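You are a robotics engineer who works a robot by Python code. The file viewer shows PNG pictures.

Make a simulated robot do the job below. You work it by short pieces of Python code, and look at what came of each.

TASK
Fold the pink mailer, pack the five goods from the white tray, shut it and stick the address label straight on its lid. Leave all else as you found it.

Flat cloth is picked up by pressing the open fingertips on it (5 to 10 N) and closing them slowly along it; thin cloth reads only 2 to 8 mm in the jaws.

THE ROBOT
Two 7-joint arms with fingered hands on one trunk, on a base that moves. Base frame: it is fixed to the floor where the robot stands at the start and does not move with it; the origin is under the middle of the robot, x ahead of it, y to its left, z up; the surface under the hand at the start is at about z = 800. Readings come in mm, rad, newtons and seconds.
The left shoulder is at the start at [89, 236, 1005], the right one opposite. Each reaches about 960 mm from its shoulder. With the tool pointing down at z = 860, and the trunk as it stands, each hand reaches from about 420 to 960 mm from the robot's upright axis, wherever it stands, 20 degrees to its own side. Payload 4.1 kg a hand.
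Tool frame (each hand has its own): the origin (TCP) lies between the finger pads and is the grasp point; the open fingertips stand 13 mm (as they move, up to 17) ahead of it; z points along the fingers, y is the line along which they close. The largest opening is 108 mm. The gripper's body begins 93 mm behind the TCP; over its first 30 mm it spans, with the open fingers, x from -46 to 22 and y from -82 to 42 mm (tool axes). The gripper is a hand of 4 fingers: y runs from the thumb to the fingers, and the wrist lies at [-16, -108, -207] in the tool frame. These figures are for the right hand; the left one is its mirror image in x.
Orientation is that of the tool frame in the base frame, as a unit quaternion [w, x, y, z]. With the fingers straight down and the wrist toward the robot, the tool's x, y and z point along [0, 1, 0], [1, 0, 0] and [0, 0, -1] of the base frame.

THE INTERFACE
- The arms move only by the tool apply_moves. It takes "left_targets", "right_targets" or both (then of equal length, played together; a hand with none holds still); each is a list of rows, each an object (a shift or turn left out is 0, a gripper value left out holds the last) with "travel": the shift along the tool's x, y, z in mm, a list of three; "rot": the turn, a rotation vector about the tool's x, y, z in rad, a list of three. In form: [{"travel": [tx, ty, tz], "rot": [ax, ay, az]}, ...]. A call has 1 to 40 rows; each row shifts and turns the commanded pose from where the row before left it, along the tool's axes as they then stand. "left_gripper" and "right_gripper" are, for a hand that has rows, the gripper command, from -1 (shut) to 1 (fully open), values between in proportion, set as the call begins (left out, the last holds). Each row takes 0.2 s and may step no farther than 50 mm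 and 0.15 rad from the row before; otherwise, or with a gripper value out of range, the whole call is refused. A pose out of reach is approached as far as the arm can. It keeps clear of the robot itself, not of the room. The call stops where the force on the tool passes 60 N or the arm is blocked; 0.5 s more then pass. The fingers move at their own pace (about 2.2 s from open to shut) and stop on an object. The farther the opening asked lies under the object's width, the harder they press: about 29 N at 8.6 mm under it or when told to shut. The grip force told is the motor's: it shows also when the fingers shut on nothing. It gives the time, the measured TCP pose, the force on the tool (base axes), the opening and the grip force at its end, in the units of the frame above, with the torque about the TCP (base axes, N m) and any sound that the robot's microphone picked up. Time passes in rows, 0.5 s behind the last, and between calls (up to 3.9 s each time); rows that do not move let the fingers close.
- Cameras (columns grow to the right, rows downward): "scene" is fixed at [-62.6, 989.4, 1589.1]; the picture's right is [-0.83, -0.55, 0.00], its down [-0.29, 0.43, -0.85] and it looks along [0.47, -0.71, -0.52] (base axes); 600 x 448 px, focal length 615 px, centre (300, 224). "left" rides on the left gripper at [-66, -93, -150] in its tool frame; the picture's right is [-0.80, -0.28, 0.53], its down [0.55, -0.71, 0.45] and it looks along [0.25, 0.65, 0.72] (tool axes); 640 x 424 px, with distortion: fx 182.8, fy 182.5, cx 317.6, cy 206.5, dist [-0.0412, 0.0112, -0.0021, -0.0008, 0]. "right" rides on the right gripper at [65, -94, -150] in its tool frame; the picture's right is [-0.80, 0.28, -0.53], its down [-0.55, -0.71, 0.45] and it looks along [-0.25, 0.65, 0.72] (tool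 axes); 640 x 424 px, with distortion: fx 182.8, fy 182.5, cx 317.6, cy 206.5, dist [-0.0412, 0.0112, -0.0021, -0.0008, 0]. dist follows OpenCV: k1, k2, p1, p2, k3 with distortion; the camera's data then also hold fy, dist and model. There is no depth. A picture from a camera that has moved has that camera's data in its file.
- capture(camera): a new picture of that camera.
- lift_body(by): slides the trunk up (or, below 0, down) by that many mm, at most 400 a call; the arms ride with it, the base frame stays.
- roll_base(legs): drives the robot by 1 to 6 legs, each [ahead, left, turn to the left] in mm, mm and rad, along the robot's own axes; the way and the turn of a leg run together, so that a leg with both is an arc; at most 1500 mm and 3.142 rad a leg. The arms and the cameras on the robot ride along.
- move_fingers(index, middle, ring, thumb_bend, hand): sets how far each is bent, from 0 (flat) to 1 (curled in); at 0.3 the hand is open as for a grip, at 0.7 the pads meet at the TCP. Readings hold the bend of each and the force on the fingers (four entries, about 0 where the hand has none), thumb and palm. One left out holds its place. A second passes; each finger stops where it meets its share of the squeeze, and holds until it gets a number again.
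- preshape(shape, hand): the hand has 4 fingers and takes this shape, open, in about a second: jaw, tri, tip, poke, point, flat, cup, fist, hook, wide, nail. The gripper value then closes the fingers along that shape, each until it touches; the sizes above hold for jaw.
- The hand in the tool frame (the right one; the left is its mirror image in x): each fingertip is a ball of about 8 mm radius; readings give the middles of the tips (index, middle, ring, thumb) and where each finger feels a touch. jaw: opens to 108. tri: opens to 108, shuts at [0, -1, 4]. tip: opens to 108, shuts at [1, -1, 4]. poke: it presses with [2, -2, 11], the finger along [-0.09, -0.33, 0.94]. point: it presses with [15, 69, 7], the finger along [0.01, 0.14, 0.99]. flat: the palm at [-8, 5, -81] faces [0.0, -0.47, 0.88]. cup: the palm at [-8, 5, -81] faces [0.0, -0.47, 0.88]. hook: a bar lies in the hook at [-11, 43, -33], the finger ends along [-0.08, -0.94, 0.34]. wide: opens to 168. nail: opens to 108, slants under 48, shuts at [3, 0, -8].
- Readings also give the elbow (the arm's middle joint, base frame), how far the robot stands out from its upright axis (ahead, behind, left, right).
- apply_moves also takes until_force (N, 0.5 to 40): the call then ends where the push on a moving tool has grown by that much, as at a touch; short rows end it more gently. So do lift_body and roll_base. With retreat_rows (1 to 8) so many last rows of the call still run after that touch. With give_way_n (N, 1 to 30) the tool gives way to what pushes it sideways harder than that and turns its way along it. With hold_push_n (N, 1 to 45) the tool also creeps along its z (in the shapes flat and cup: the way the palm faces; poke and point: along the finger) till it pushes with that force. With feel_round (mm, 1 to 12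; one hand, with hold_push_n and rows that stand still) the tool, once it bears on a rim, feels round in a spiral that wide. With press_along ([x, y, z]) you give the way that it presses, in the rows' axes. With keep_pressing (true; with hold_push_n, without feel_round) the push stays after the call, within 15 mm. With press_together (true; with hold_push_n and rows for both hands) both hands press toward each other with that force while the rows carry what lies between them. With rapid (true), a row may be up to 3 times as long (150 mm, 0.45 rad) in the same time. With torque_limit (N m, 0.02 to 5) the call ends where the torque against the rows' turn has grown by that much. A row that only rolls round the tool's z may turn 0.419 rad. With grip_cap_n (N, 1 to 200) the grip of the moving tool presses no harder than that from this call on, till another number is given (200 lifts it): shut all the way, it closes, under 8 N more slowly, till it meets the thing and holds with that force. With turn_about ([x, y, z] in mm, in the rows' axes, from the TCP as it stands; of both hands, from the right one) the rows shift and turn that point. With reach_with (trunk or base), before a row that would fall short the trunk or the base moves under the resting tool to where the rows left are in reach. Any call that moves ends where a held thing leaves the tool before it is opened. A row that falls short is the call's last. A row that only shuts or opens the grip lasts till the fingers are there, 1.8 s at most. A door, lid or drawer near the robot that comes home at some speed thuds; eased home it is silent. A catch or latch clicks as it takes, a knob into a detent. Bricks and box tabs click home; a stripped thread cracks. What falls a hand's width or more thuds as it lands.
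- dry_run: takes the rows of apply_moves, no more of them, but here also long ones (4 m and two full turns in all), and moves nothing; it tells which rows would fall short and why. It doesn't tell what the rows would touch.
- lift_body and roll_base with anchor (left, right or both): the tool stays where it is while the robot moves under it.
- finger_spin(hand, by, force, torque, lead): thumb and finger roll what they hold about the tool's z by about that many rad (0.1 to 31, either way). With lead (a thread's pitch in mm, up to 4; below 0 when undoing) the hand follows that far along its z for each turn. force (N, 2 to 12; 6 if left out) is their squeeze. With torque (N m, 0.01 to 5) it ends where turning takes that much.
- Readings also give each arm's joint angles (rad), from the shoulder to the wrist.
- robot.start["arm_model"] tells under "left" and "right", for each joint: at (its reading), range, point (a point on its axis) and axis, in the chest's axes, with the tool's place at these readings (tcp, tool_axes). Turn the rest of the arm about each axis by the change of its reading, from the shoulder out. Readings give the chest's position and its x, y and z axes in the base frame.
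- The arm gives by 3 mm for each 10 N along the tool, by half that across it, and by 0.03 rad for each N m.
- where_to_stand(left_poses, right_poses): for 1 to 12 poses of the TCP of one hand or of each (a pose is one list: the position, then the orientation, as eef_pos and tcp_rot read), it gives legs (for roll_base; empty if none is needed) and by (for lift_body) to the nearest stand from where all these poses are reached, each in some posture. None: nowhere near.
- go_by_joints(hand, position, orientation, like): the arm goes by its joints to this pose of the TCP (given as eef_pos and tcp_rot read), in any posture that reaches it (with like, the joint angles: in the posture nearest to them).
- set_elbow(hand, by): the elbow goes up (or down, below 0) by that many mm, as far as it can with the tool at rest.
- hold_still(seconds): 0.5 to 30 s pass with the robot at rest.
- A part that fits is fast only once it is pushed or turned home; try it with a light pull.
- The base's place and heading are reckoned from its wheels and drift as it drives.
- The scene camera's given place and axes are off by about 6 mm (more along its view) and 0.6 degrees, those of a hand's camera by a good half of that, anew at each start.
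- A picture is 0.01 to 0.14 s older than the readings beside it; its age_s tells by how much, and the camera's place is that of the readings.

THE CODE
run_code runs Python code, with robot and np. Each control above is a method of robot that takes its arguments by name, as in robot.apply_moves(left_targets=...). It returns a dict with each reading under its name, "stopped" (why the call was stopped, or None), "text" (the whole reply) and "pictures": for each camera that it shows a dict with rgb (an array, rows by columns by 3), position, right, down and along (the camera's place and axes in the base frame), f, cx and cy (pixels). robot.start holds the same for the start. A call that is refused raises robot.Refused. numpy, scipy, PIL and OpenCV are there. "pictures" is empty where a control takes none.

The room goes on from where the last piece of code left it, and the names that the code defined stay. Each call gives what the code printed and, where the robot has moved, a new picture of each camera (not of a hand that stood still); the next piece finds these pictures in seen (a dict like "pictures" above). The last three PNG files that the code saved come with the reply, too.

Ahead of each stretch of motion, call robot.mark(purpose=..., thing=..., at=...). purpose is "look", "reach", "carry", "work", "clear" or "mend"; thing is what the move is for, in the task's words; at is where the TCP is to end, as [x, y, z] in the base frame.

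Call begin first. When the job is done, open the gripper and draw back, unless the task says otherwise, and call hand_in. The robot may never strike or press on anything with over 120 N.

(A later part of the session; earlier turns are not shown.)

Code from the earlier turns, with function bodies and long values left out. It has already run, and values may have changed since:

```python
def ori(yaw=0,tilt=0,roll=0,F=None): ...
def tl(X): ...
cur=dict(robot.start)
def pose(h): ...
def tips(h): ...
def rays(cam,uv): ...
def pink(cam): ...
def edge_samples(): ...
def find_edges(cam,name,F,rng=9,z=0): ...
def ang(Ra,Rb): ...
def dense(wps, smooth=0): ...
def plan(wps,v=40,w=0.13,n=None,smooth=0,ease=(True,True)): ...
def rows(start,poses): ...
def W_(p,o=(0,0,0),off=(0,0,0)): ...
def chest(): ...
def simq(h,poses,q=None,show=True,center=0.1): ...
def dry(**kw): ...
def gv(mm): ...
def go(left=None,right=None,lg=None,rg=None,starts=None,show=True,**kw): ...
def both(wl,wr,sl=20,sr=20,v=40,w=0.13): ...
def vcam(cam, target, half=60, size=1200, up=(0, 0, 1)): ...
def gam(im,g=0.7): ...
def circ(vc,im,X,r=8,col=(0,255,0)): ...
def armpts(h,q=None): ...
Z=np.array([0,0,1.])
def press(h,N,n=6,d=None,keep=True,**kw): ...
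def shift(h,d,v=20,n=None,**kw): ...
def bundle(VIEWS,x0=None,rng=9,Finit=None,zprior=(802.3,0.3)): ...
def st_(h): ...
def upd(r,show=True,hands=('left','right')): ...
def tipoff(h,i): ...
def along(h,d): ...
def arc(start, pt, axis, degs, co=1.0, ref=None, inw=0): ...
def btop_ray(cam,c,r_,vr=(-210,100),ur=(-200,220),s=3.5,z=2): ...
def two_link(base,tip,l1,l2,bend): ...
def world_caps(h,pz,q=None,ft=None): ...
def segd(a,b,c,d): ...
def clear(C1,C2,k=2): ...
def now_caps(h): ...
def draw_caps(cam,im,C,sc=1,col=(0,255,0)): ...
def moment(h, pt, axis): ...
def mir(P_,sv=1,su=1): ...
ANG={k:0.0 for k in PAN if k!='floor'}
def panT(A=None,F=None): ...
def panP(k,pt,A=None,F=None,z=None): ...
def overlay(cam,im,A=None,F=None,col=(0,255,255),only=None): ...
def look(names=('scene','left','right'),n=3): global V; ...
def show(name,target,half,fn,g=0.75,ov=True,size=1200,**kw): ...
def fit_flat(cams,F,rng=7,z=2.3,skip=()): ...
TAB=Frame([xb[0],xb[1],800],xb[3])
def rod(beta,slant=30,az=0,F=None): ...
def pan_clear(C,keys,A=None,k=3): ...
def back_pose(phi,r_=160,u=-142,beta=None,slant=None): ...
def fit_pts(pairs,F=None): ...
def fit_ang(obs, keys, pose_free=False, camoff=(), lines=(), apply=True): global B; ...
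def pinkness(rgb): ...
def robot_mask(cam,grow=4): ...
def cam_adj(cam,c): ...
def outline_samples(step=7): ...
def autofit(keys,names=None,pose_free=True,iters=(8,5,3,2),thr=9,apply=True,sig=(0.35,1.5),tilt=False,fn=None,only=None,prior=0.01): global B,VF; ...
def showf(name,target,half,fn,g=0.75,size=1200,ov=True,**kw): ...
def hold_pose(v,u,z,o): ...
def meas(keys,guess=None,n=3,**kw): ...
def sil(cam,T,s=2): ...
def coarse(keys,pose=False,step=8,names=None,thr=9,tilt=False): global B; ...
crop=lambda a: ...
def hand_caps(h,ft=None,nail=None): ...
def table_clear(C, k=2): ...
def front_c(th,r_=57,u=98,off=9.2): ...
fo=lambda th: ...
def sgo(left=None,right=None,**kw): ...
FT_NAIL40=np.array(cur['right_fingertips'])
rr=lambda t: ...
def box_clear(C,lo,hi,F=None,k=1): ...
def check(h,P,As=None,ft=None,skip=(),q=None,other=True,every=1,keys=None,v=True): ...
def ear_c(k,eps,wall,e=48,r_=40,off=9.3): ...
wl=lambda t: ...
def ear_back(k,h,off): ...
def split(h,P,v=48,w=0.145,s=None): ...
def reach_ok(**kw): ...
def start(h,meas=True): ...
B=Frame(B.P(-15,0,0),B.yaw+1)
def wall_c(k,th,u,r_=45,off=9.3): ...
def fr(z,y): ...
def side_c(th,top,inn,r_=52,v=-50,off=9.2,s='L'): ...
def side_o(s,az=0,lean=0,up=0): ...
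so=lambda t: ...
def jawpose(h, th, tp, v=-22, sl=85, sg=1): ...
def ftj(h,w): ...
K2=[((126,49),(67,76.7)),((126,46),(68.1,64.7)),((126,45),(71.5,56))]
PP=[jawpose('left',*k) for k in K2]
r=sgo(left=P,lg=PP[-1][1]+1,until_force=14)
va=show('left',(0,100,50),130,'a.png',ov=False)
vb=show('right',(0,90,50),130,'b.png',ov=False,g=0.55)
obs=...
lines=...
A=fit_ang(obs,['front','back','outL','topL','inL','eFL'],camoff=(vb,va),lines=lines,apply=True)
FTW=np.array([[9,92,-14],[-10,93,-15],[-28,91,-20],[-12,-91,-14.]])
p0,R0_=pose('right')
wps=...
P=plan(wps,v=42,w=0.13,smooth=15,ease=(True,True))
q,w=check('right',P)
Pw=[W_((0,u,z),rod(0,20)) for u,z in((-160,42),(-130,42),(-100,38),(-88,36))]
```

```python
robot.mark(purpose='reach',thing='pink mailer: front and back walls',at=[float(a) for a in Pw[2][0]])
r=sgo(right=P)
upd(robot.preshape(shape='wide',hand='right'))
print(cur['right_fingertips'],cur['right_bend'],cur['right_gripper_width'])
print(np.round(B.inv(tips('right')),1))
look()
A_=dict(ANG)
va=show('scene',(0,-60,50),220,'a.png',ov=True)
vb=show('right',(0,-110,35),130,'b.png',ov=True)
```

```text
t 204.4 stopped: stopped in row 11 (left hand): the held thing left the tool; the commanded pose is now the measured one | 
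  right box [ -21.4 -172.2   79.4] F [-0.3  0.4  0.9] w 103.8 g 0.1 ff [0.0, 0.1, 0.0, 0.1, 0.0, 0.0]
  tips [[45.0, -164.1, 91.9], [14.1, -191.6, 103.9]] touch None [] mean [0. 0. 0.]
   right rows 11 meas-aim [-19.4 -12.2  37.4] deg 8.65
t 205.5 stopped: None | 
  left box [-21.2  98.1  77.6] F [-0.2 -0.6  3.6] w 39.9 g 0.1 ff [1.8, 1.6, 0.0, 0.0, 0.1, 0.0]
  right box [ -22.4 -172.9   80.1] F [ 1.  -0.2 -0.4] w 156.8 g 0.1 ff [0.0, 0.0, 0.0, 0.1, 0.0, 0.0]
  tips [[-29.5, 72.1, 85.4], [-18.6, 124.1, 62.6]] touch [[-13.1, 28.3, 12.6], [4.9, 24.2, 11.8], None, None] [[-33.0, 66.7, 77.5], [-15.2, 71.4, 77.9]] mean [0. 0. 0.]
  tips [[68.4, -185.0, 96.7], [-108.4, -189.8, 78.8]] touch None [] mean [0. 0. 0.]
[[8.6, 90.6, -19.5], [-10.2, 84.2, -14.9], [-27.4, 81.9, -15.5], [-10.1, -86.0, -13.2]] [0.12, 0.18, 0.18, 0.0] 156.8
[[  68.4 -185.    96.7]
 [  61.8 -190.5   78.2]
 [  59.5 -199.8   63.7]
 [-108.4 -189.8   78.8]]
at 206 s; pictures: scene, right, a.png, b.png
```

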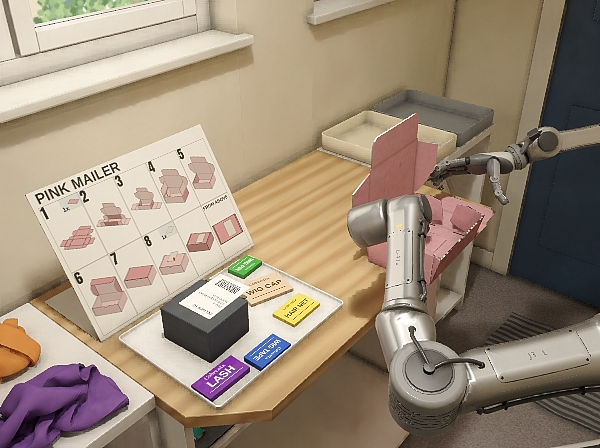

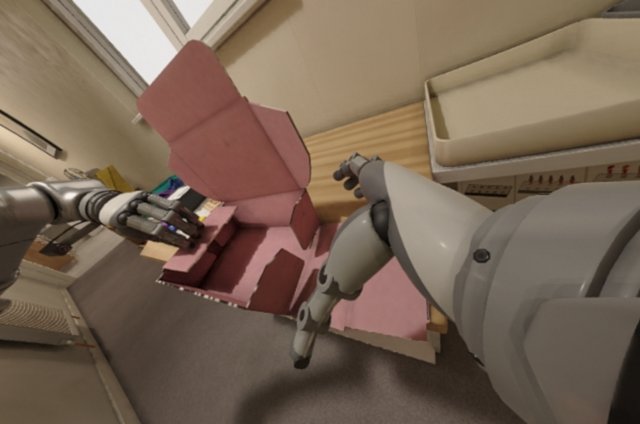

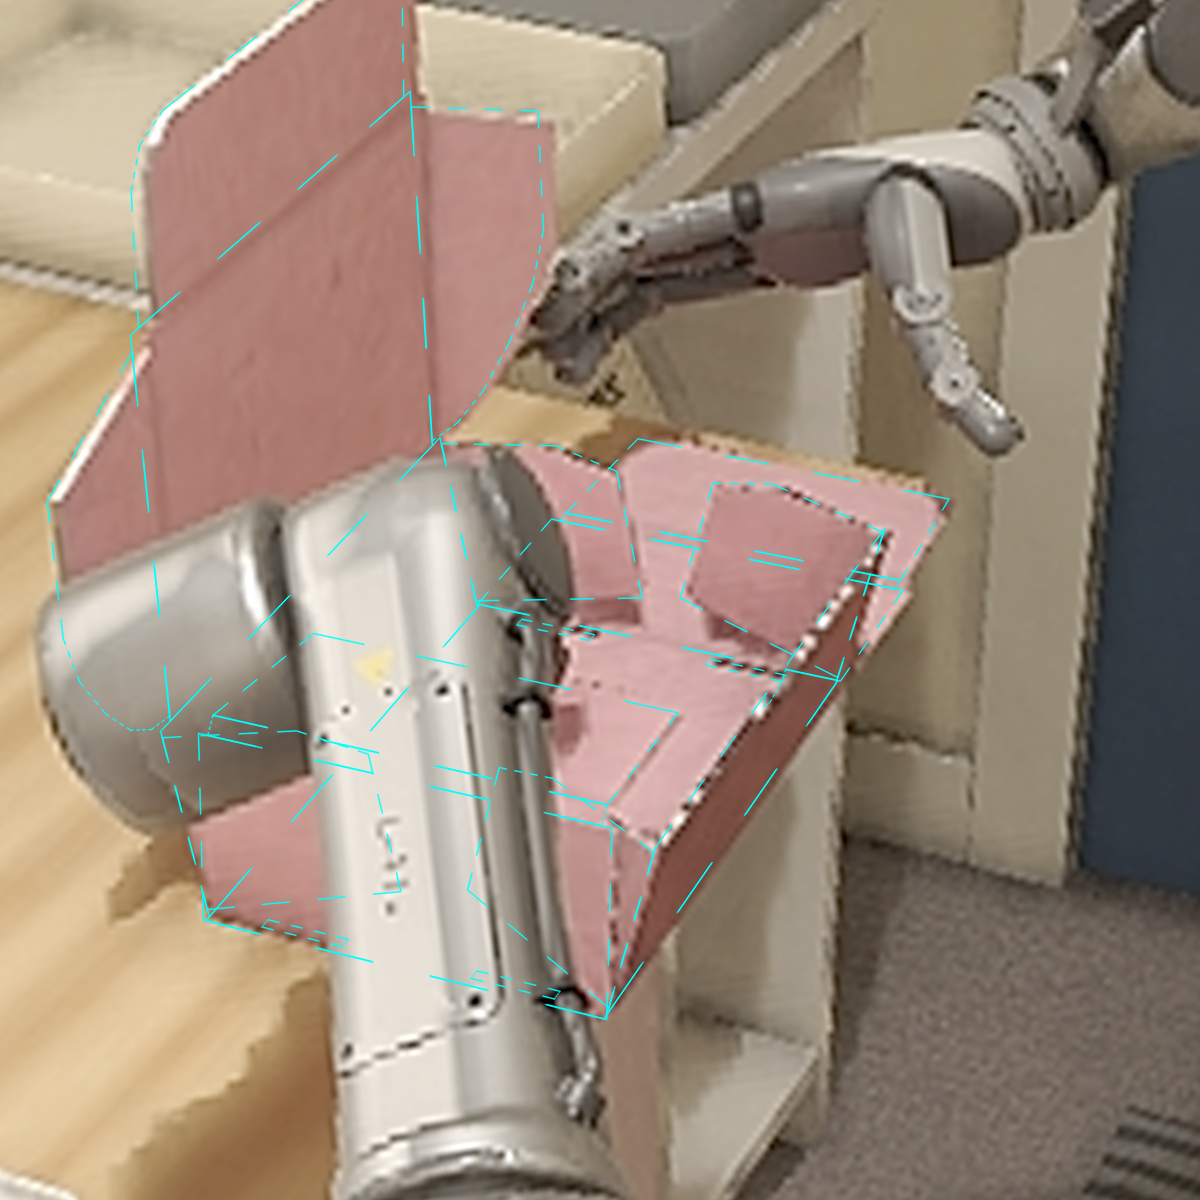

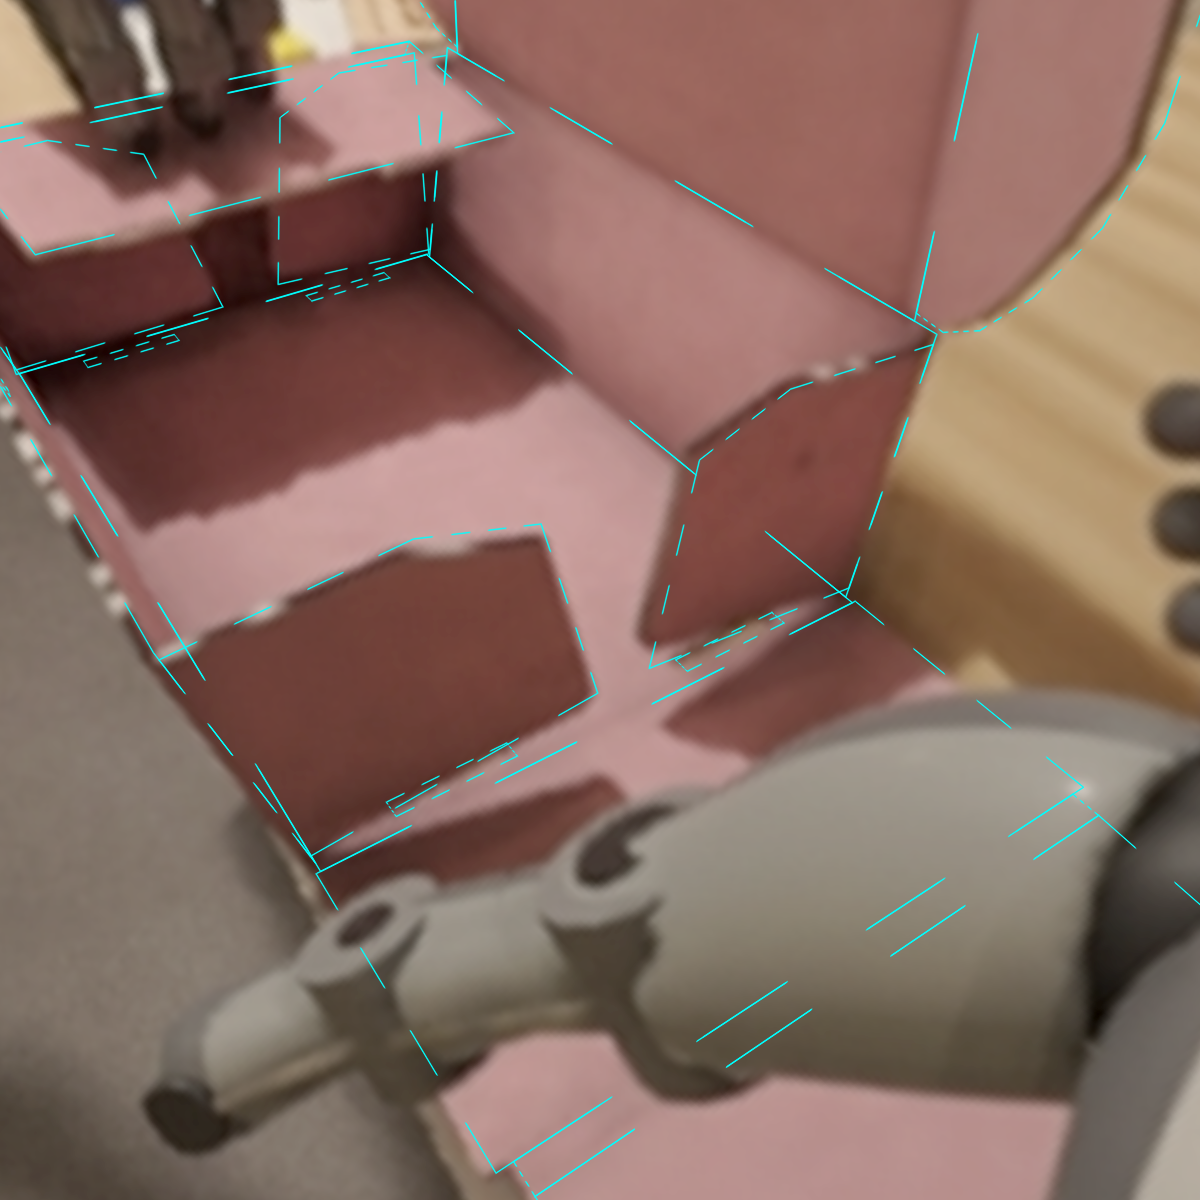

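```python
r=robot.capture(camera='right'); print({k:r[k] for k in r if 'finger' in k or 'bend' in k or 'width' in k})
upd(r,show=False)
_=autofit(['front','back','lid','tuck','dustR','eFR','eBR'],names=['scene','right'],pose_free=True)
print({k:round(v,1) for k,v in ANG.items()}, np.round(TAB.inv(B.o),1), round(B.yaw-TAB.yaw,2))
vb=showf('right',(0,-60,45),170,'b.png',ov=True)
va=show('scene',(0,-210,70),110,'a.png',ov=False)
```

```text
{}
{'front': (76.3, 0.5), 'back': (75.2, 0.8), 'lid': (15.2, 1.2), 'tuck': (-0.4, 0.9), 'dustR': (24.4, 0.6), 'eFR': (58.9, 3.7), 'eBR': (87.5, 3.0)} pose [-0.4  1.  -0.1] n {'scene': 204, 'right': 198} med 0.33
  cams {'scene': [-0.0, -0.0, -0.0, -0.1, 0.0, -0.0], 'right': [0.0, 0.0, -0.3, 0.2, 0.0, -0.3]}
{'front': 76.3, 'back': 75.2, 'lid': 15.2, 'tuck': -0.4, 'eFL': 111.7, 'eBL': 105.3, 'dustL': 1.8, 'outL': 93.5, 'topL': 35.6, 'inL': 55.9, 'eFR': 58.9, 'eBR': 87.5, 'dustR': 24.4, 'outR': 0.0, 'topR': 0.0, 'inR': 0.0} [-147.8   19.1    0. ] 2.17
at 206 s; pictures: b.png, a.png
```

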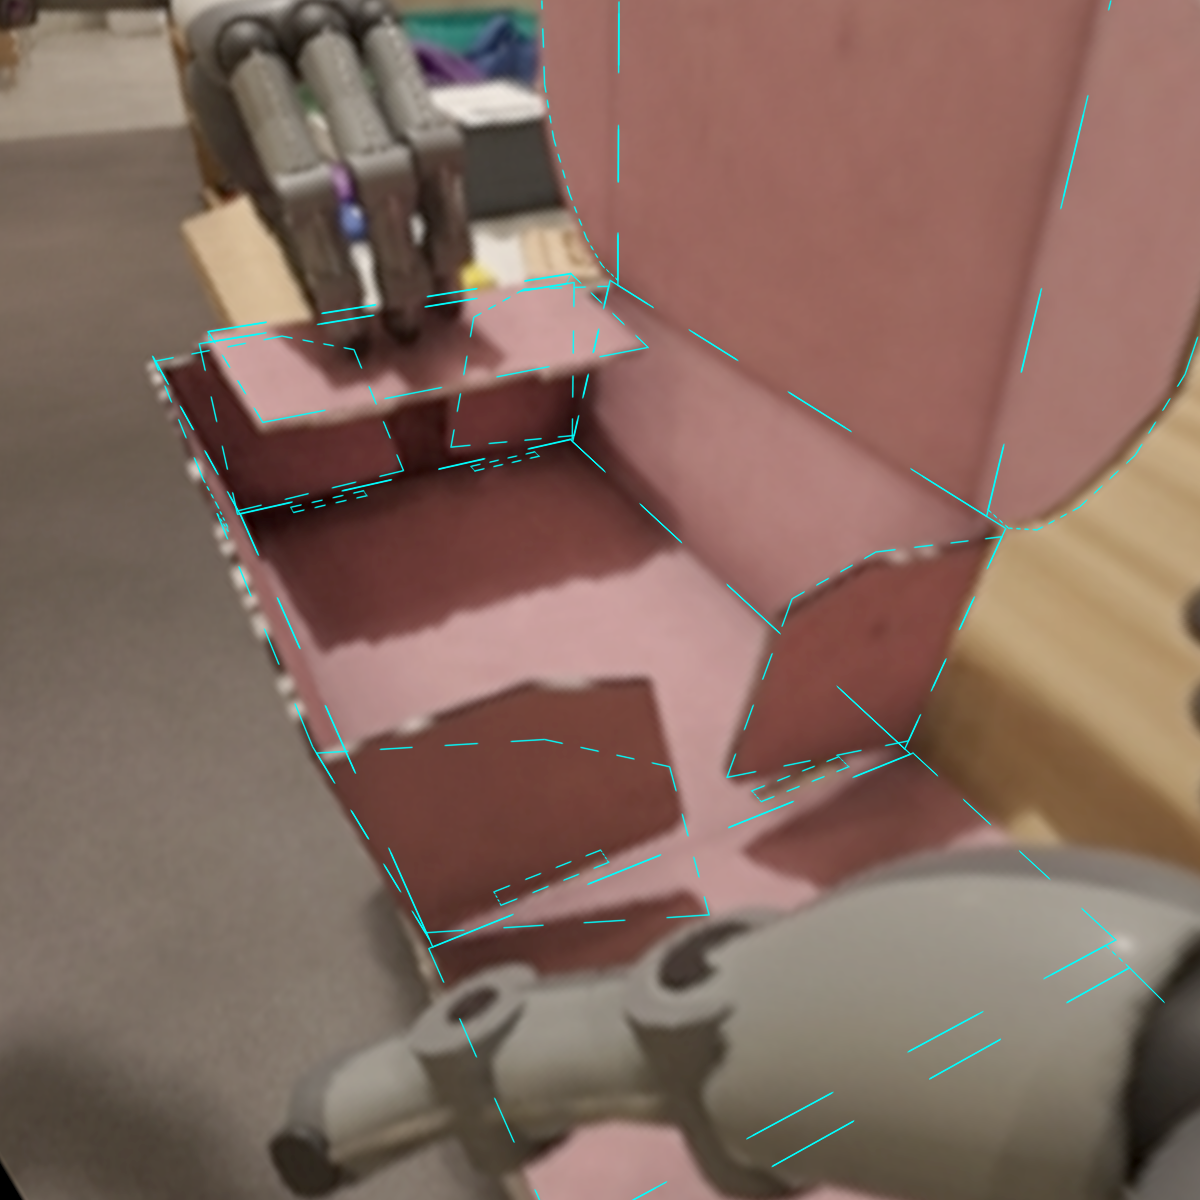

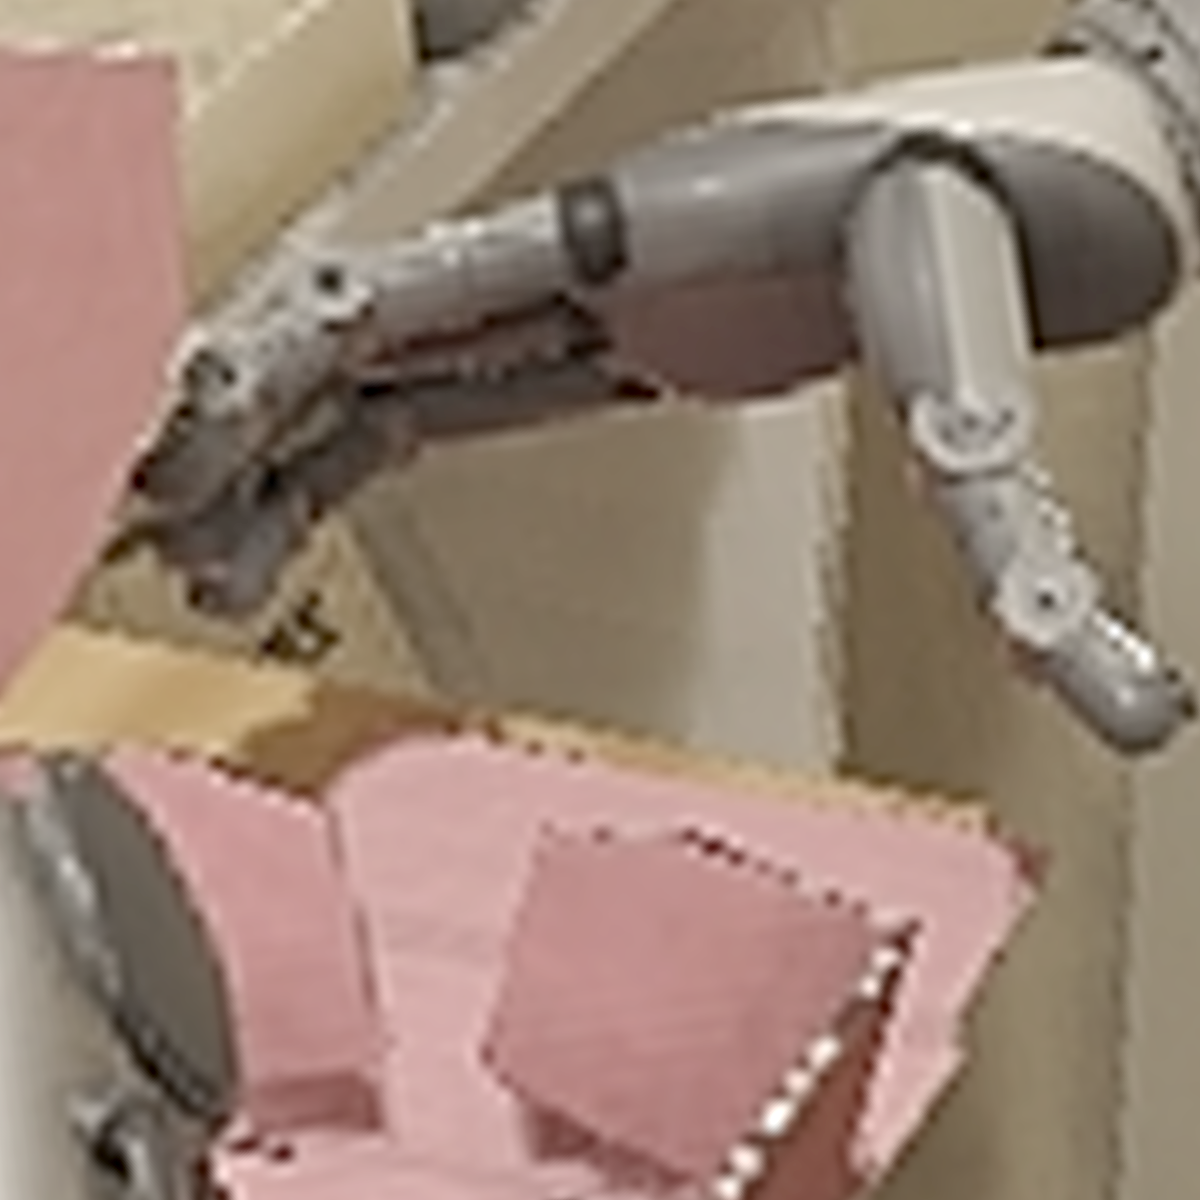

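```python
ANG['eFR']=84
def on_tool(vc,px,h,x):
    p,Rm=pose(h); d=vc['along']+vc['right']*(px[0]-vc['cx'])/vc['f']+vc['down']*(px[1]-vc['cy'])/vc['f']
    o=Rm.T@(vc['position']-p); d=Rm.T@d; return o+d*(x-o[0])/d[0]
for n,px,x in(('thMP',(965,420),6),('thIP',(1045,598),2),('thTip',(1140,700),-10),('MCP',(590,230),14),('PIP',(335,290),19),('DIP',(210,372),17),('tip',(170,465),9)):
    print(n,np.round(on_tool(va,px,'right',x),1))
r=robot.dry_run(right_targets=[{'travel':[0,0,0.]}]); print(r['text'][:1500])
```

```text
thMP [  6.  -45.4 -55.5]
thIP [  2.  -68.7 -23.6]
thTip [-10.  -87.5 -13. ]
MCP [ 14.   31.9 -79.2]
PIP [ 19.  73. -55.]
DIP [ 17.   91.3 -34.7]
tip [  9.   95.6 -18.7]
every row is in reach
right fingertips at the last pose, as now bent (base frame): [[403.0, -329.0, 896.0], [403.0, -338.0, 879.0], [400.0, -348.0, 866.0], [222.0, -324.0, 878.0]]
at 206 s; pictures: scene
```

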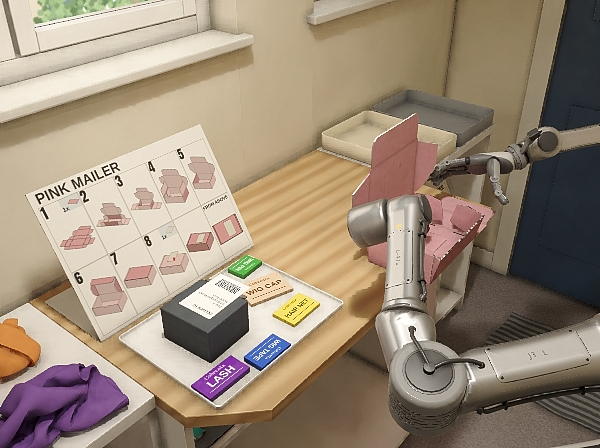

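```python
robot.mark(purpose='reach',thing='pink mailer: right ears, to hold front and back walls upright',at=[float(a) for a in B.P(0,-106,84)])
upd(robot.preshape(shape='tip',hand='right'))
print(cur['right_fingertips'],cur['right_bend'],cur['right_gripper_width'])
print(FT_NAIL40)
look()
va=show('scene',(0,-210,70),110,'a.png',ov=False)
vb=show('right',(0,-116,60),110,'b.png',ov=True)
```

```text
t 206.6 stopped: None | 
  left box [-21.   97.   78.1] F [-0.8  0.   4.6] w 37.8 g 0.1 ff [3.9, 0.1, 0.1, 0.0, 0.0, 0.0]
  right box [ -22.  -173.7   80.1] F [-0.8 -0.2  0.2] w 102.7 g 0.1 ff [0.0, 0.0, 0.1, 0.0, 0.0, 0.0]
  tips [[-28.2, 69.9, 84.2], [-18.6, 123.0, 63.0]] touch [[-11.7, 28.2, 12.9], None, None, None] [[-31.4, 65.5, 77.9]] mean [0. 0. 0.]
  tips [[39.5, -171.1, 78.6], [-83.1, -176.7, 72.4]] touch None [] mean [0. 0. 0.]
[[0.2, 61.5, 2.4], [-9.5, -2.4, -47.5], [-29.1, -6.4, -54.5], [-8.3, -61.1, 2.0]] [0.31, 0.9, 0.92, 0.3] 102.7
[[  1.2  26.7  -7.3]
 [ -9.5  -4.4 -50.8]
 [-27.4  -7.3 -60.2]
 [ -1.3 -27.9  -8.6]]
at 207 s; pictures: scene, right, a.png, b.png
```

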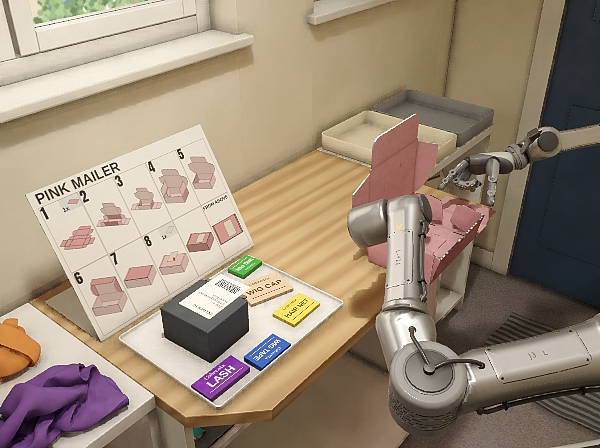

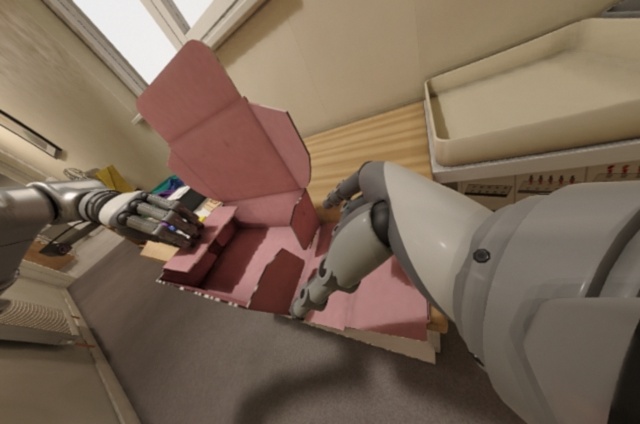

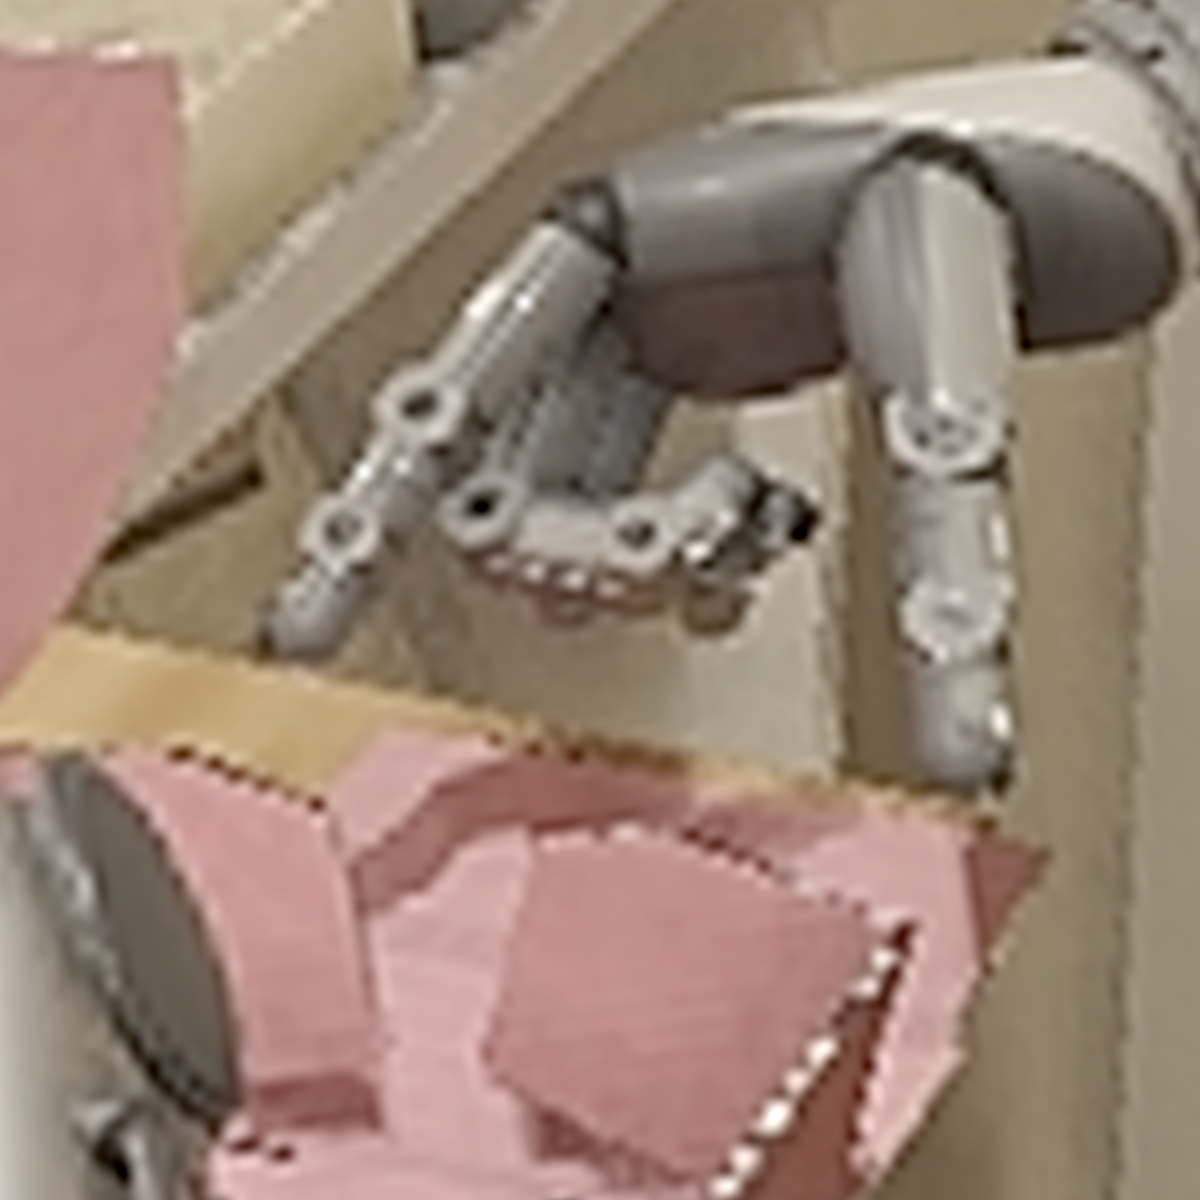

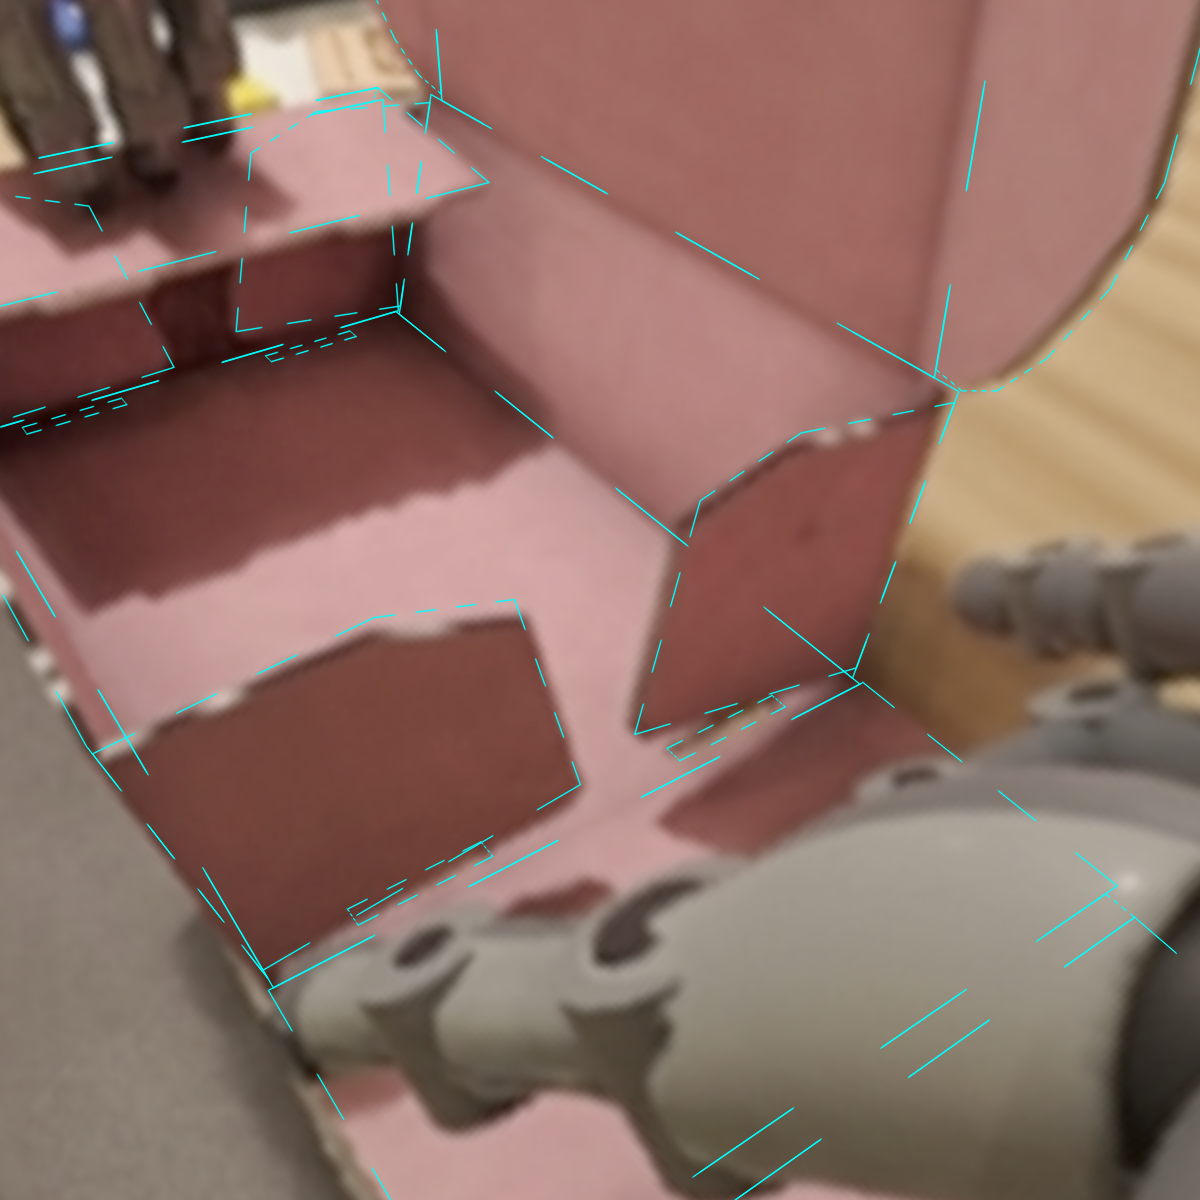

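```python
Re=rod(5,4)
wps=[pose('right'),W_((-8,-150,93),rod(3,14)),W_((0,-122,94),Re),W_((0,-108,91),Re)]
P=plan(wps,v=25,w=0.11,smooth=8); print(len(P))
Pd=[W_((0,-108,z),Re) for z in np.arange(89.5,80,-1.5)]
q,w=check('right',P+Pd[2:4])
assert reach_ok(right=P+Pd)
r=go(right=P)
r=go(right=Pd,until_force=1.5)
print(cur['right_fingertips'])
look()
va=show('scene',(0,-110,70),110,'a.png',ov=False)
vb=show('right',(0,-116,70),110,'b.png',ov=False)
```

```text
7
0 e0 m0.53 [ 2.  -1.1  0.3 -2.5] [(35, 'idx2', 'dustR'), (35, 'idx3', 'dustR'), (43, 'idx3', 'eBR')] [(61, 'ring1', 'table')] [(222, 'idx3', 'ring2')]
1 e0 m0.55 [ 2.  -1.1  0.3 -2.4] [(29, 'idx2', 'dustR'), (29, 'idx3', 'dustR'), (37, 'idx3', 'eBR')] [(61, 'ring1', 'table')] [(216, 'idx3', 'ring2')]
2 e0 m0.57 [ 1.9 -1.2  0.4 -2.4] [(20, 'idx3', 'dustR'), (21, 'idx2', 'dustR'), (30, 'idx3', 'eBR')] [(60, 'ring1', 'table')] [(207, 'th3', 'idx2')]
3 e0 m0.59 [ 1.9 -1.2  0.4 -2.4] [(12, 'idx2', 'dustR'), (12, 'idx3', 'dustR'), (21, 'idx3', 'eBR')] [(59, 'ring1', 'table')] [(195, 'th3', 'idx2')]
4 e0 m0.61 [ 1.9 -1.2  0.4 -2.4] [(3, 'idx2', 'dustR'), (5, 'idx3', 'dustR'), (8, 'idx3', 'eBR')] [(52, 'palm', 'table')] [(177, 'th3', 'idx2')]
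5 e0 m0.61 [ 1.9 -1.3  0.4 -2.3] [(2, 'idx3', 'eBR'), (4, 'idx2', 'dustR'), (4, 'th3', 'eFR')] [(46, 'palm', 'table')] [(163, 'th3', 'idx2')]
6 e0 m0.61 [ 1.9 -1.3  0.4 -2.3] [(2, 'idx3', 'eBR'), (3, 'th3', 'eFR'), (6, 'idx2', 'dustR')] [(45, 'palm', 'table')] [(156, 'th3', 'idx2')]
7 e0 m0.62 [ 1.9 -1.3  0.4 -2.3] [(-2, 'idx3', 'eBR'), (-2, 'th3', 'eFR'), (3, 'th2', 'eFR')] [(40, 'palm', 'table')] [(157, 'th3', 'idx2')]
8 e0 m0.62 [ 1.9 -1.4  0.4 -2.3] [(-4, 'idx3', 'eBR'), (-3, 'th3', 'eFR'), (3, 'idx2', 'eBR')] [(39, 'palm', 'table')] [(157, 'th3', 'idx2')]
t 209.1 stopped: None | 
  right box [   2.  -105.5   91.4] F [-0.7 -1.   0.9] w 101.7 g 0.0 ff [0.1, 0.1, 0.0, 0.0, 0.1, 0.0]
  tips [[63.3, -103.6, 86.1], [-59.0, -104.4, 90.1]] touch None [] mean [0. 0. 0.]
   right rows 7 meas-aim [2.  2.5 0.4] deg 0.18
t 211.1 stopped: stopped in row 6 (right hand): the force on the tool changed by as much as was asked; the commanded pose now lies on the row's line, as far along as the tool got | 
  right box [   0.9 -108.    84.5] F [ 1.1 -0.1  0.5] w 101.6 g 0.1 ff [0.8, 0.0, 0.0, 0.0, 0.2, 0.1]
  tips [[62.1, -105.5, 79.9], [-60.2, -106.9, 83.1]] touch [[-5.7, 59.4, -6.8], None, None, None] [[59.6, -115.6, 74.2]] mean [0. 0. 0.]
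   right rows 7 meas-aim [0.9 0.  4. ] deg 0.12
[[0.9, 61.4, 2.9], [-10.6, -4.2, -50.7], [-27.1, -8.0, -60.3], [-6.6, -60.7, 1.1]]
at 215 s; pictures: scene, right, a.png, b.png
```

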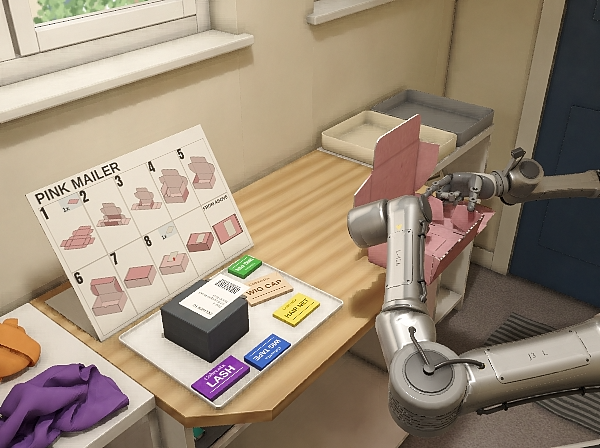

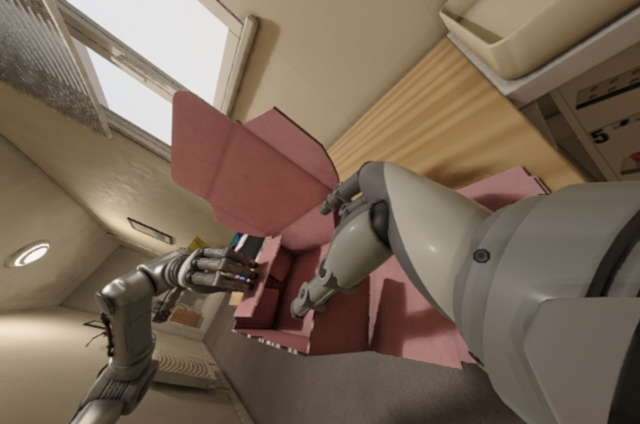

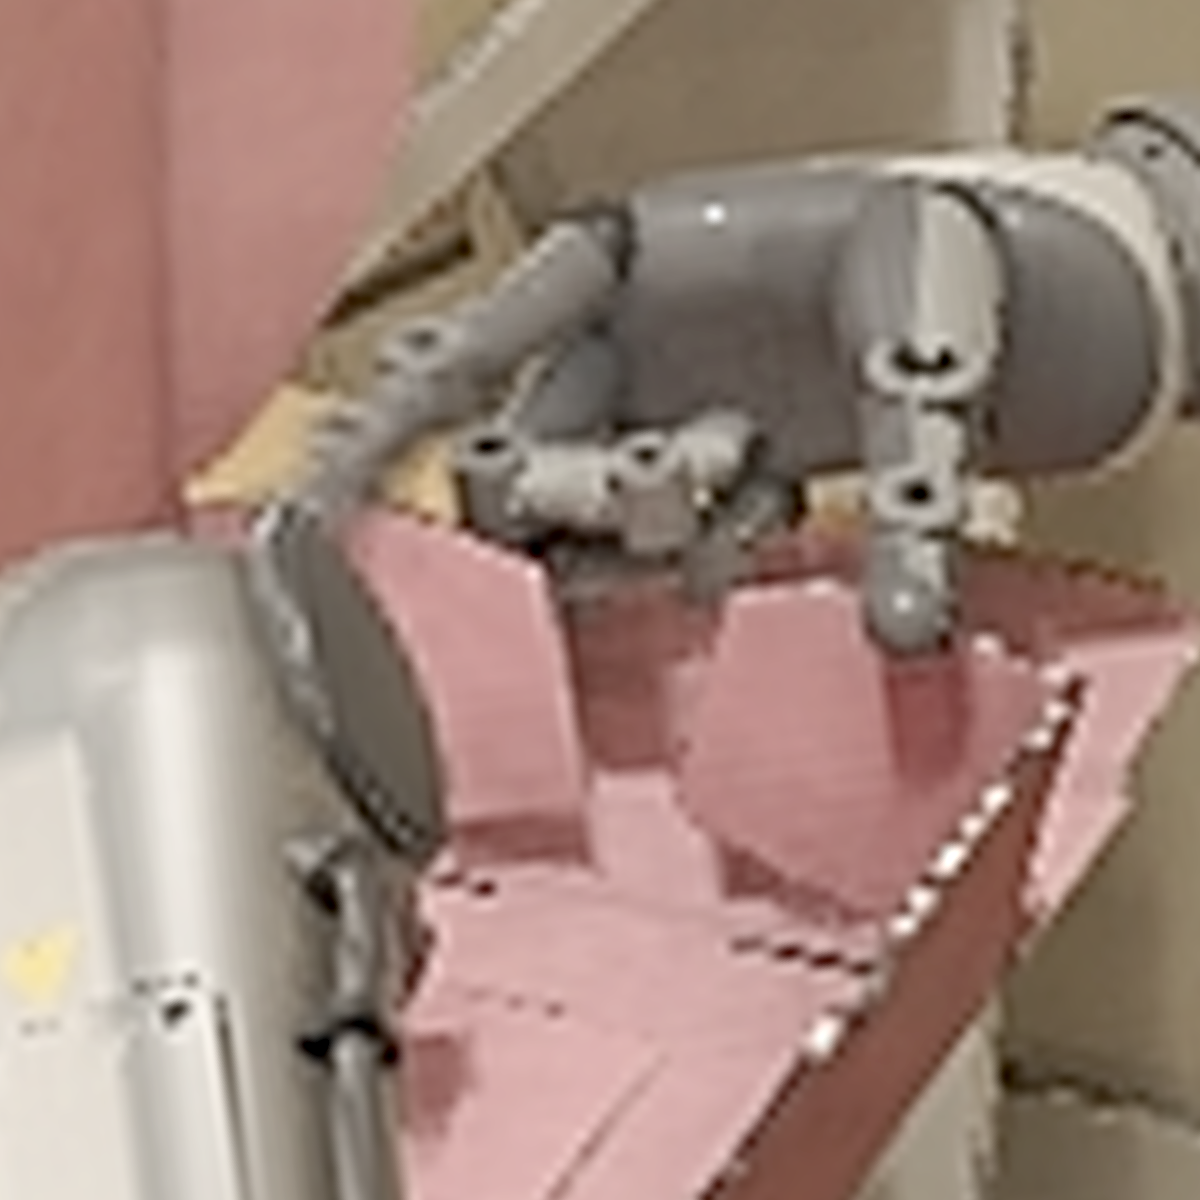

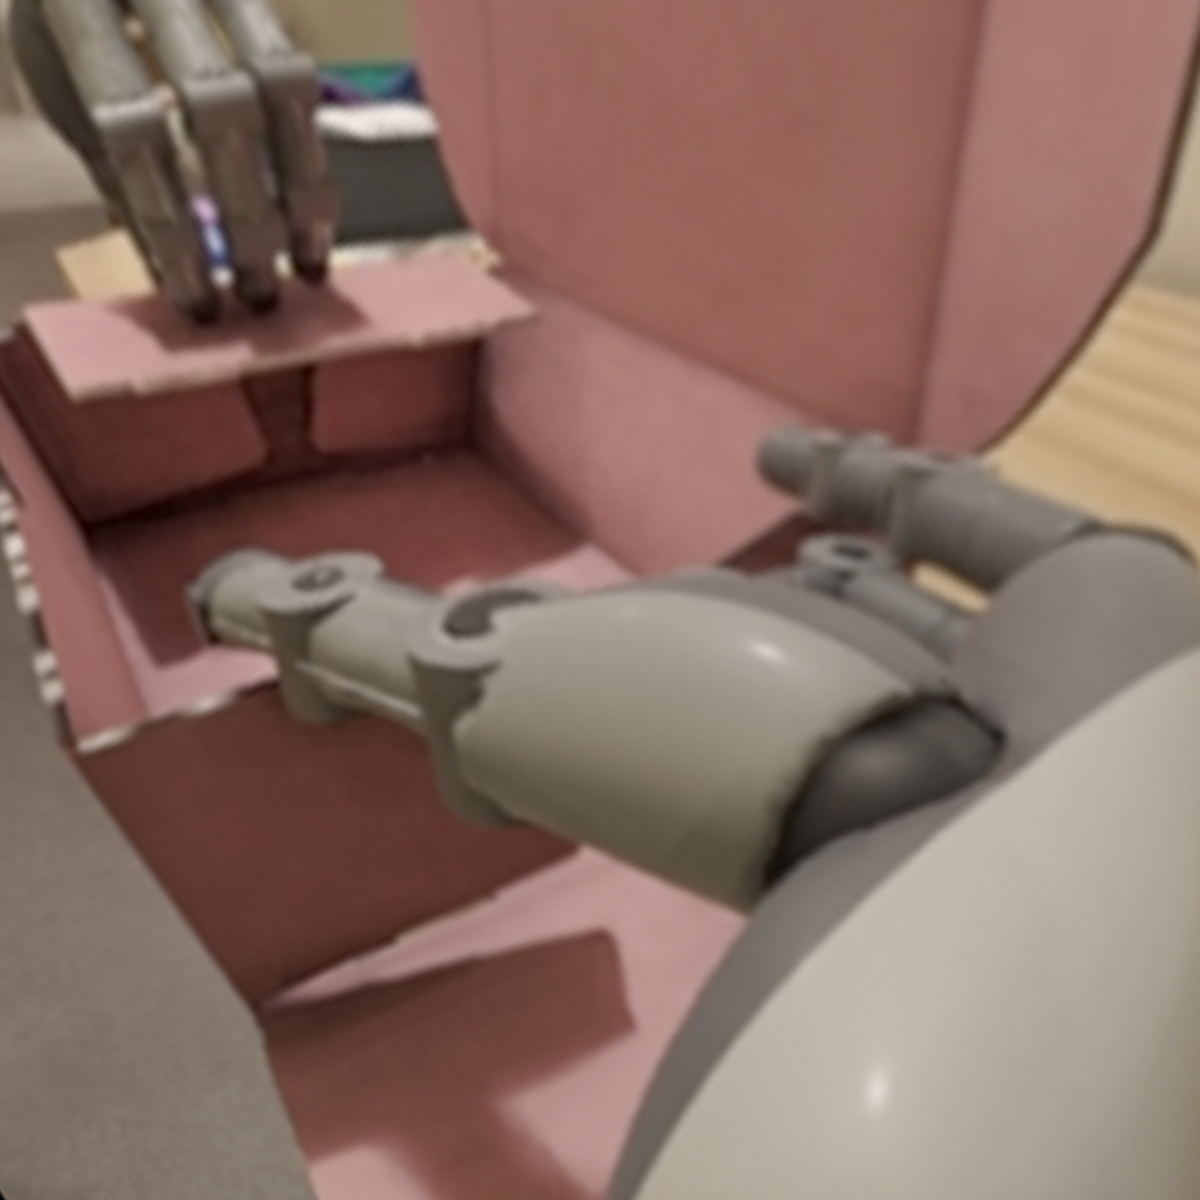

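```python
robot.mark(purpose='work',thing='pink mailer: hold front and back walls upright',at=[float(a) for a in B.P(0,-108,77)])
P=[W_((0,-108,z),rod(4.5,4)) for z in (82.7,80.8,78.9,77.2,77.2,77.2)]
r=go(right=P,rg=52)
print(cur['right_fingertips']); st_('left')
look()
_=autofit(['front','back','lid','tuck','dustR'],names=['scene','right'],pose_free=True)
va=showf('scene',(0,-20,70),190,'a.png',ov=True)
vb=showf('right',(0,-20,70),150,'b.png',ov=True)
vc=show('left',(0,100,50),130,'c.png',ov=False)
```

```text
t 217.8 stopped: None | 
  right box [  -0.3 -108.9   77.7] F [-0.6 -0.2 -0.5] w 38.4 g 10.7 ff [0.0, 0.1, 0.0, 0.1, 0.1, 0.0]
  tips [[15.0, -107.9, 78.3], [-20.4, -107.7, 77.7]] touch None [] mean [-0.55 -0.13  2.85]
   right rows 6 meas-aim [-0.3 -0.9  0.5] deg 0.39
[[1.8, 15.2, 0.8], [-10.8, -4.3, -53.8], [-27.1, -8.4, -61.1], [-1.5, -20.1, 1.3]]
  tips [[-27.7, 68.9, 85.8], [-18.0, 123.0, 63.2]] touch [[-12.0, 28.6, 13.1], [4.6, 26.0, 13.5], None, [1.7, -22.0, 6.6]] [[-31.0, 65.1, 77.9], [-14.5, 68.0, 77.7], [-18.3, 114.1, 62.9]] mean [-0.23  0.96  1.84]
{'front': (77.7, 0.3), 'back': (81.1, 0.9), 'lid': (16.1, 1.3), 'tuck': (0.4, 1.1), 'dustR': (24.7, 0.7)} pose [ 7.  -0.8  3.1] n {'scene': 128, 'right': 196} med 0.33
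  cams {'scene': [0.0, -0.2, -0.0, -0.1, 0.0, 0.0], 'right': [0.1, 0.2, -0.1, 0.1, 0.2, -0.3]}
at 219 s; pictures: scene, right, a.png, b.png, c.png
```

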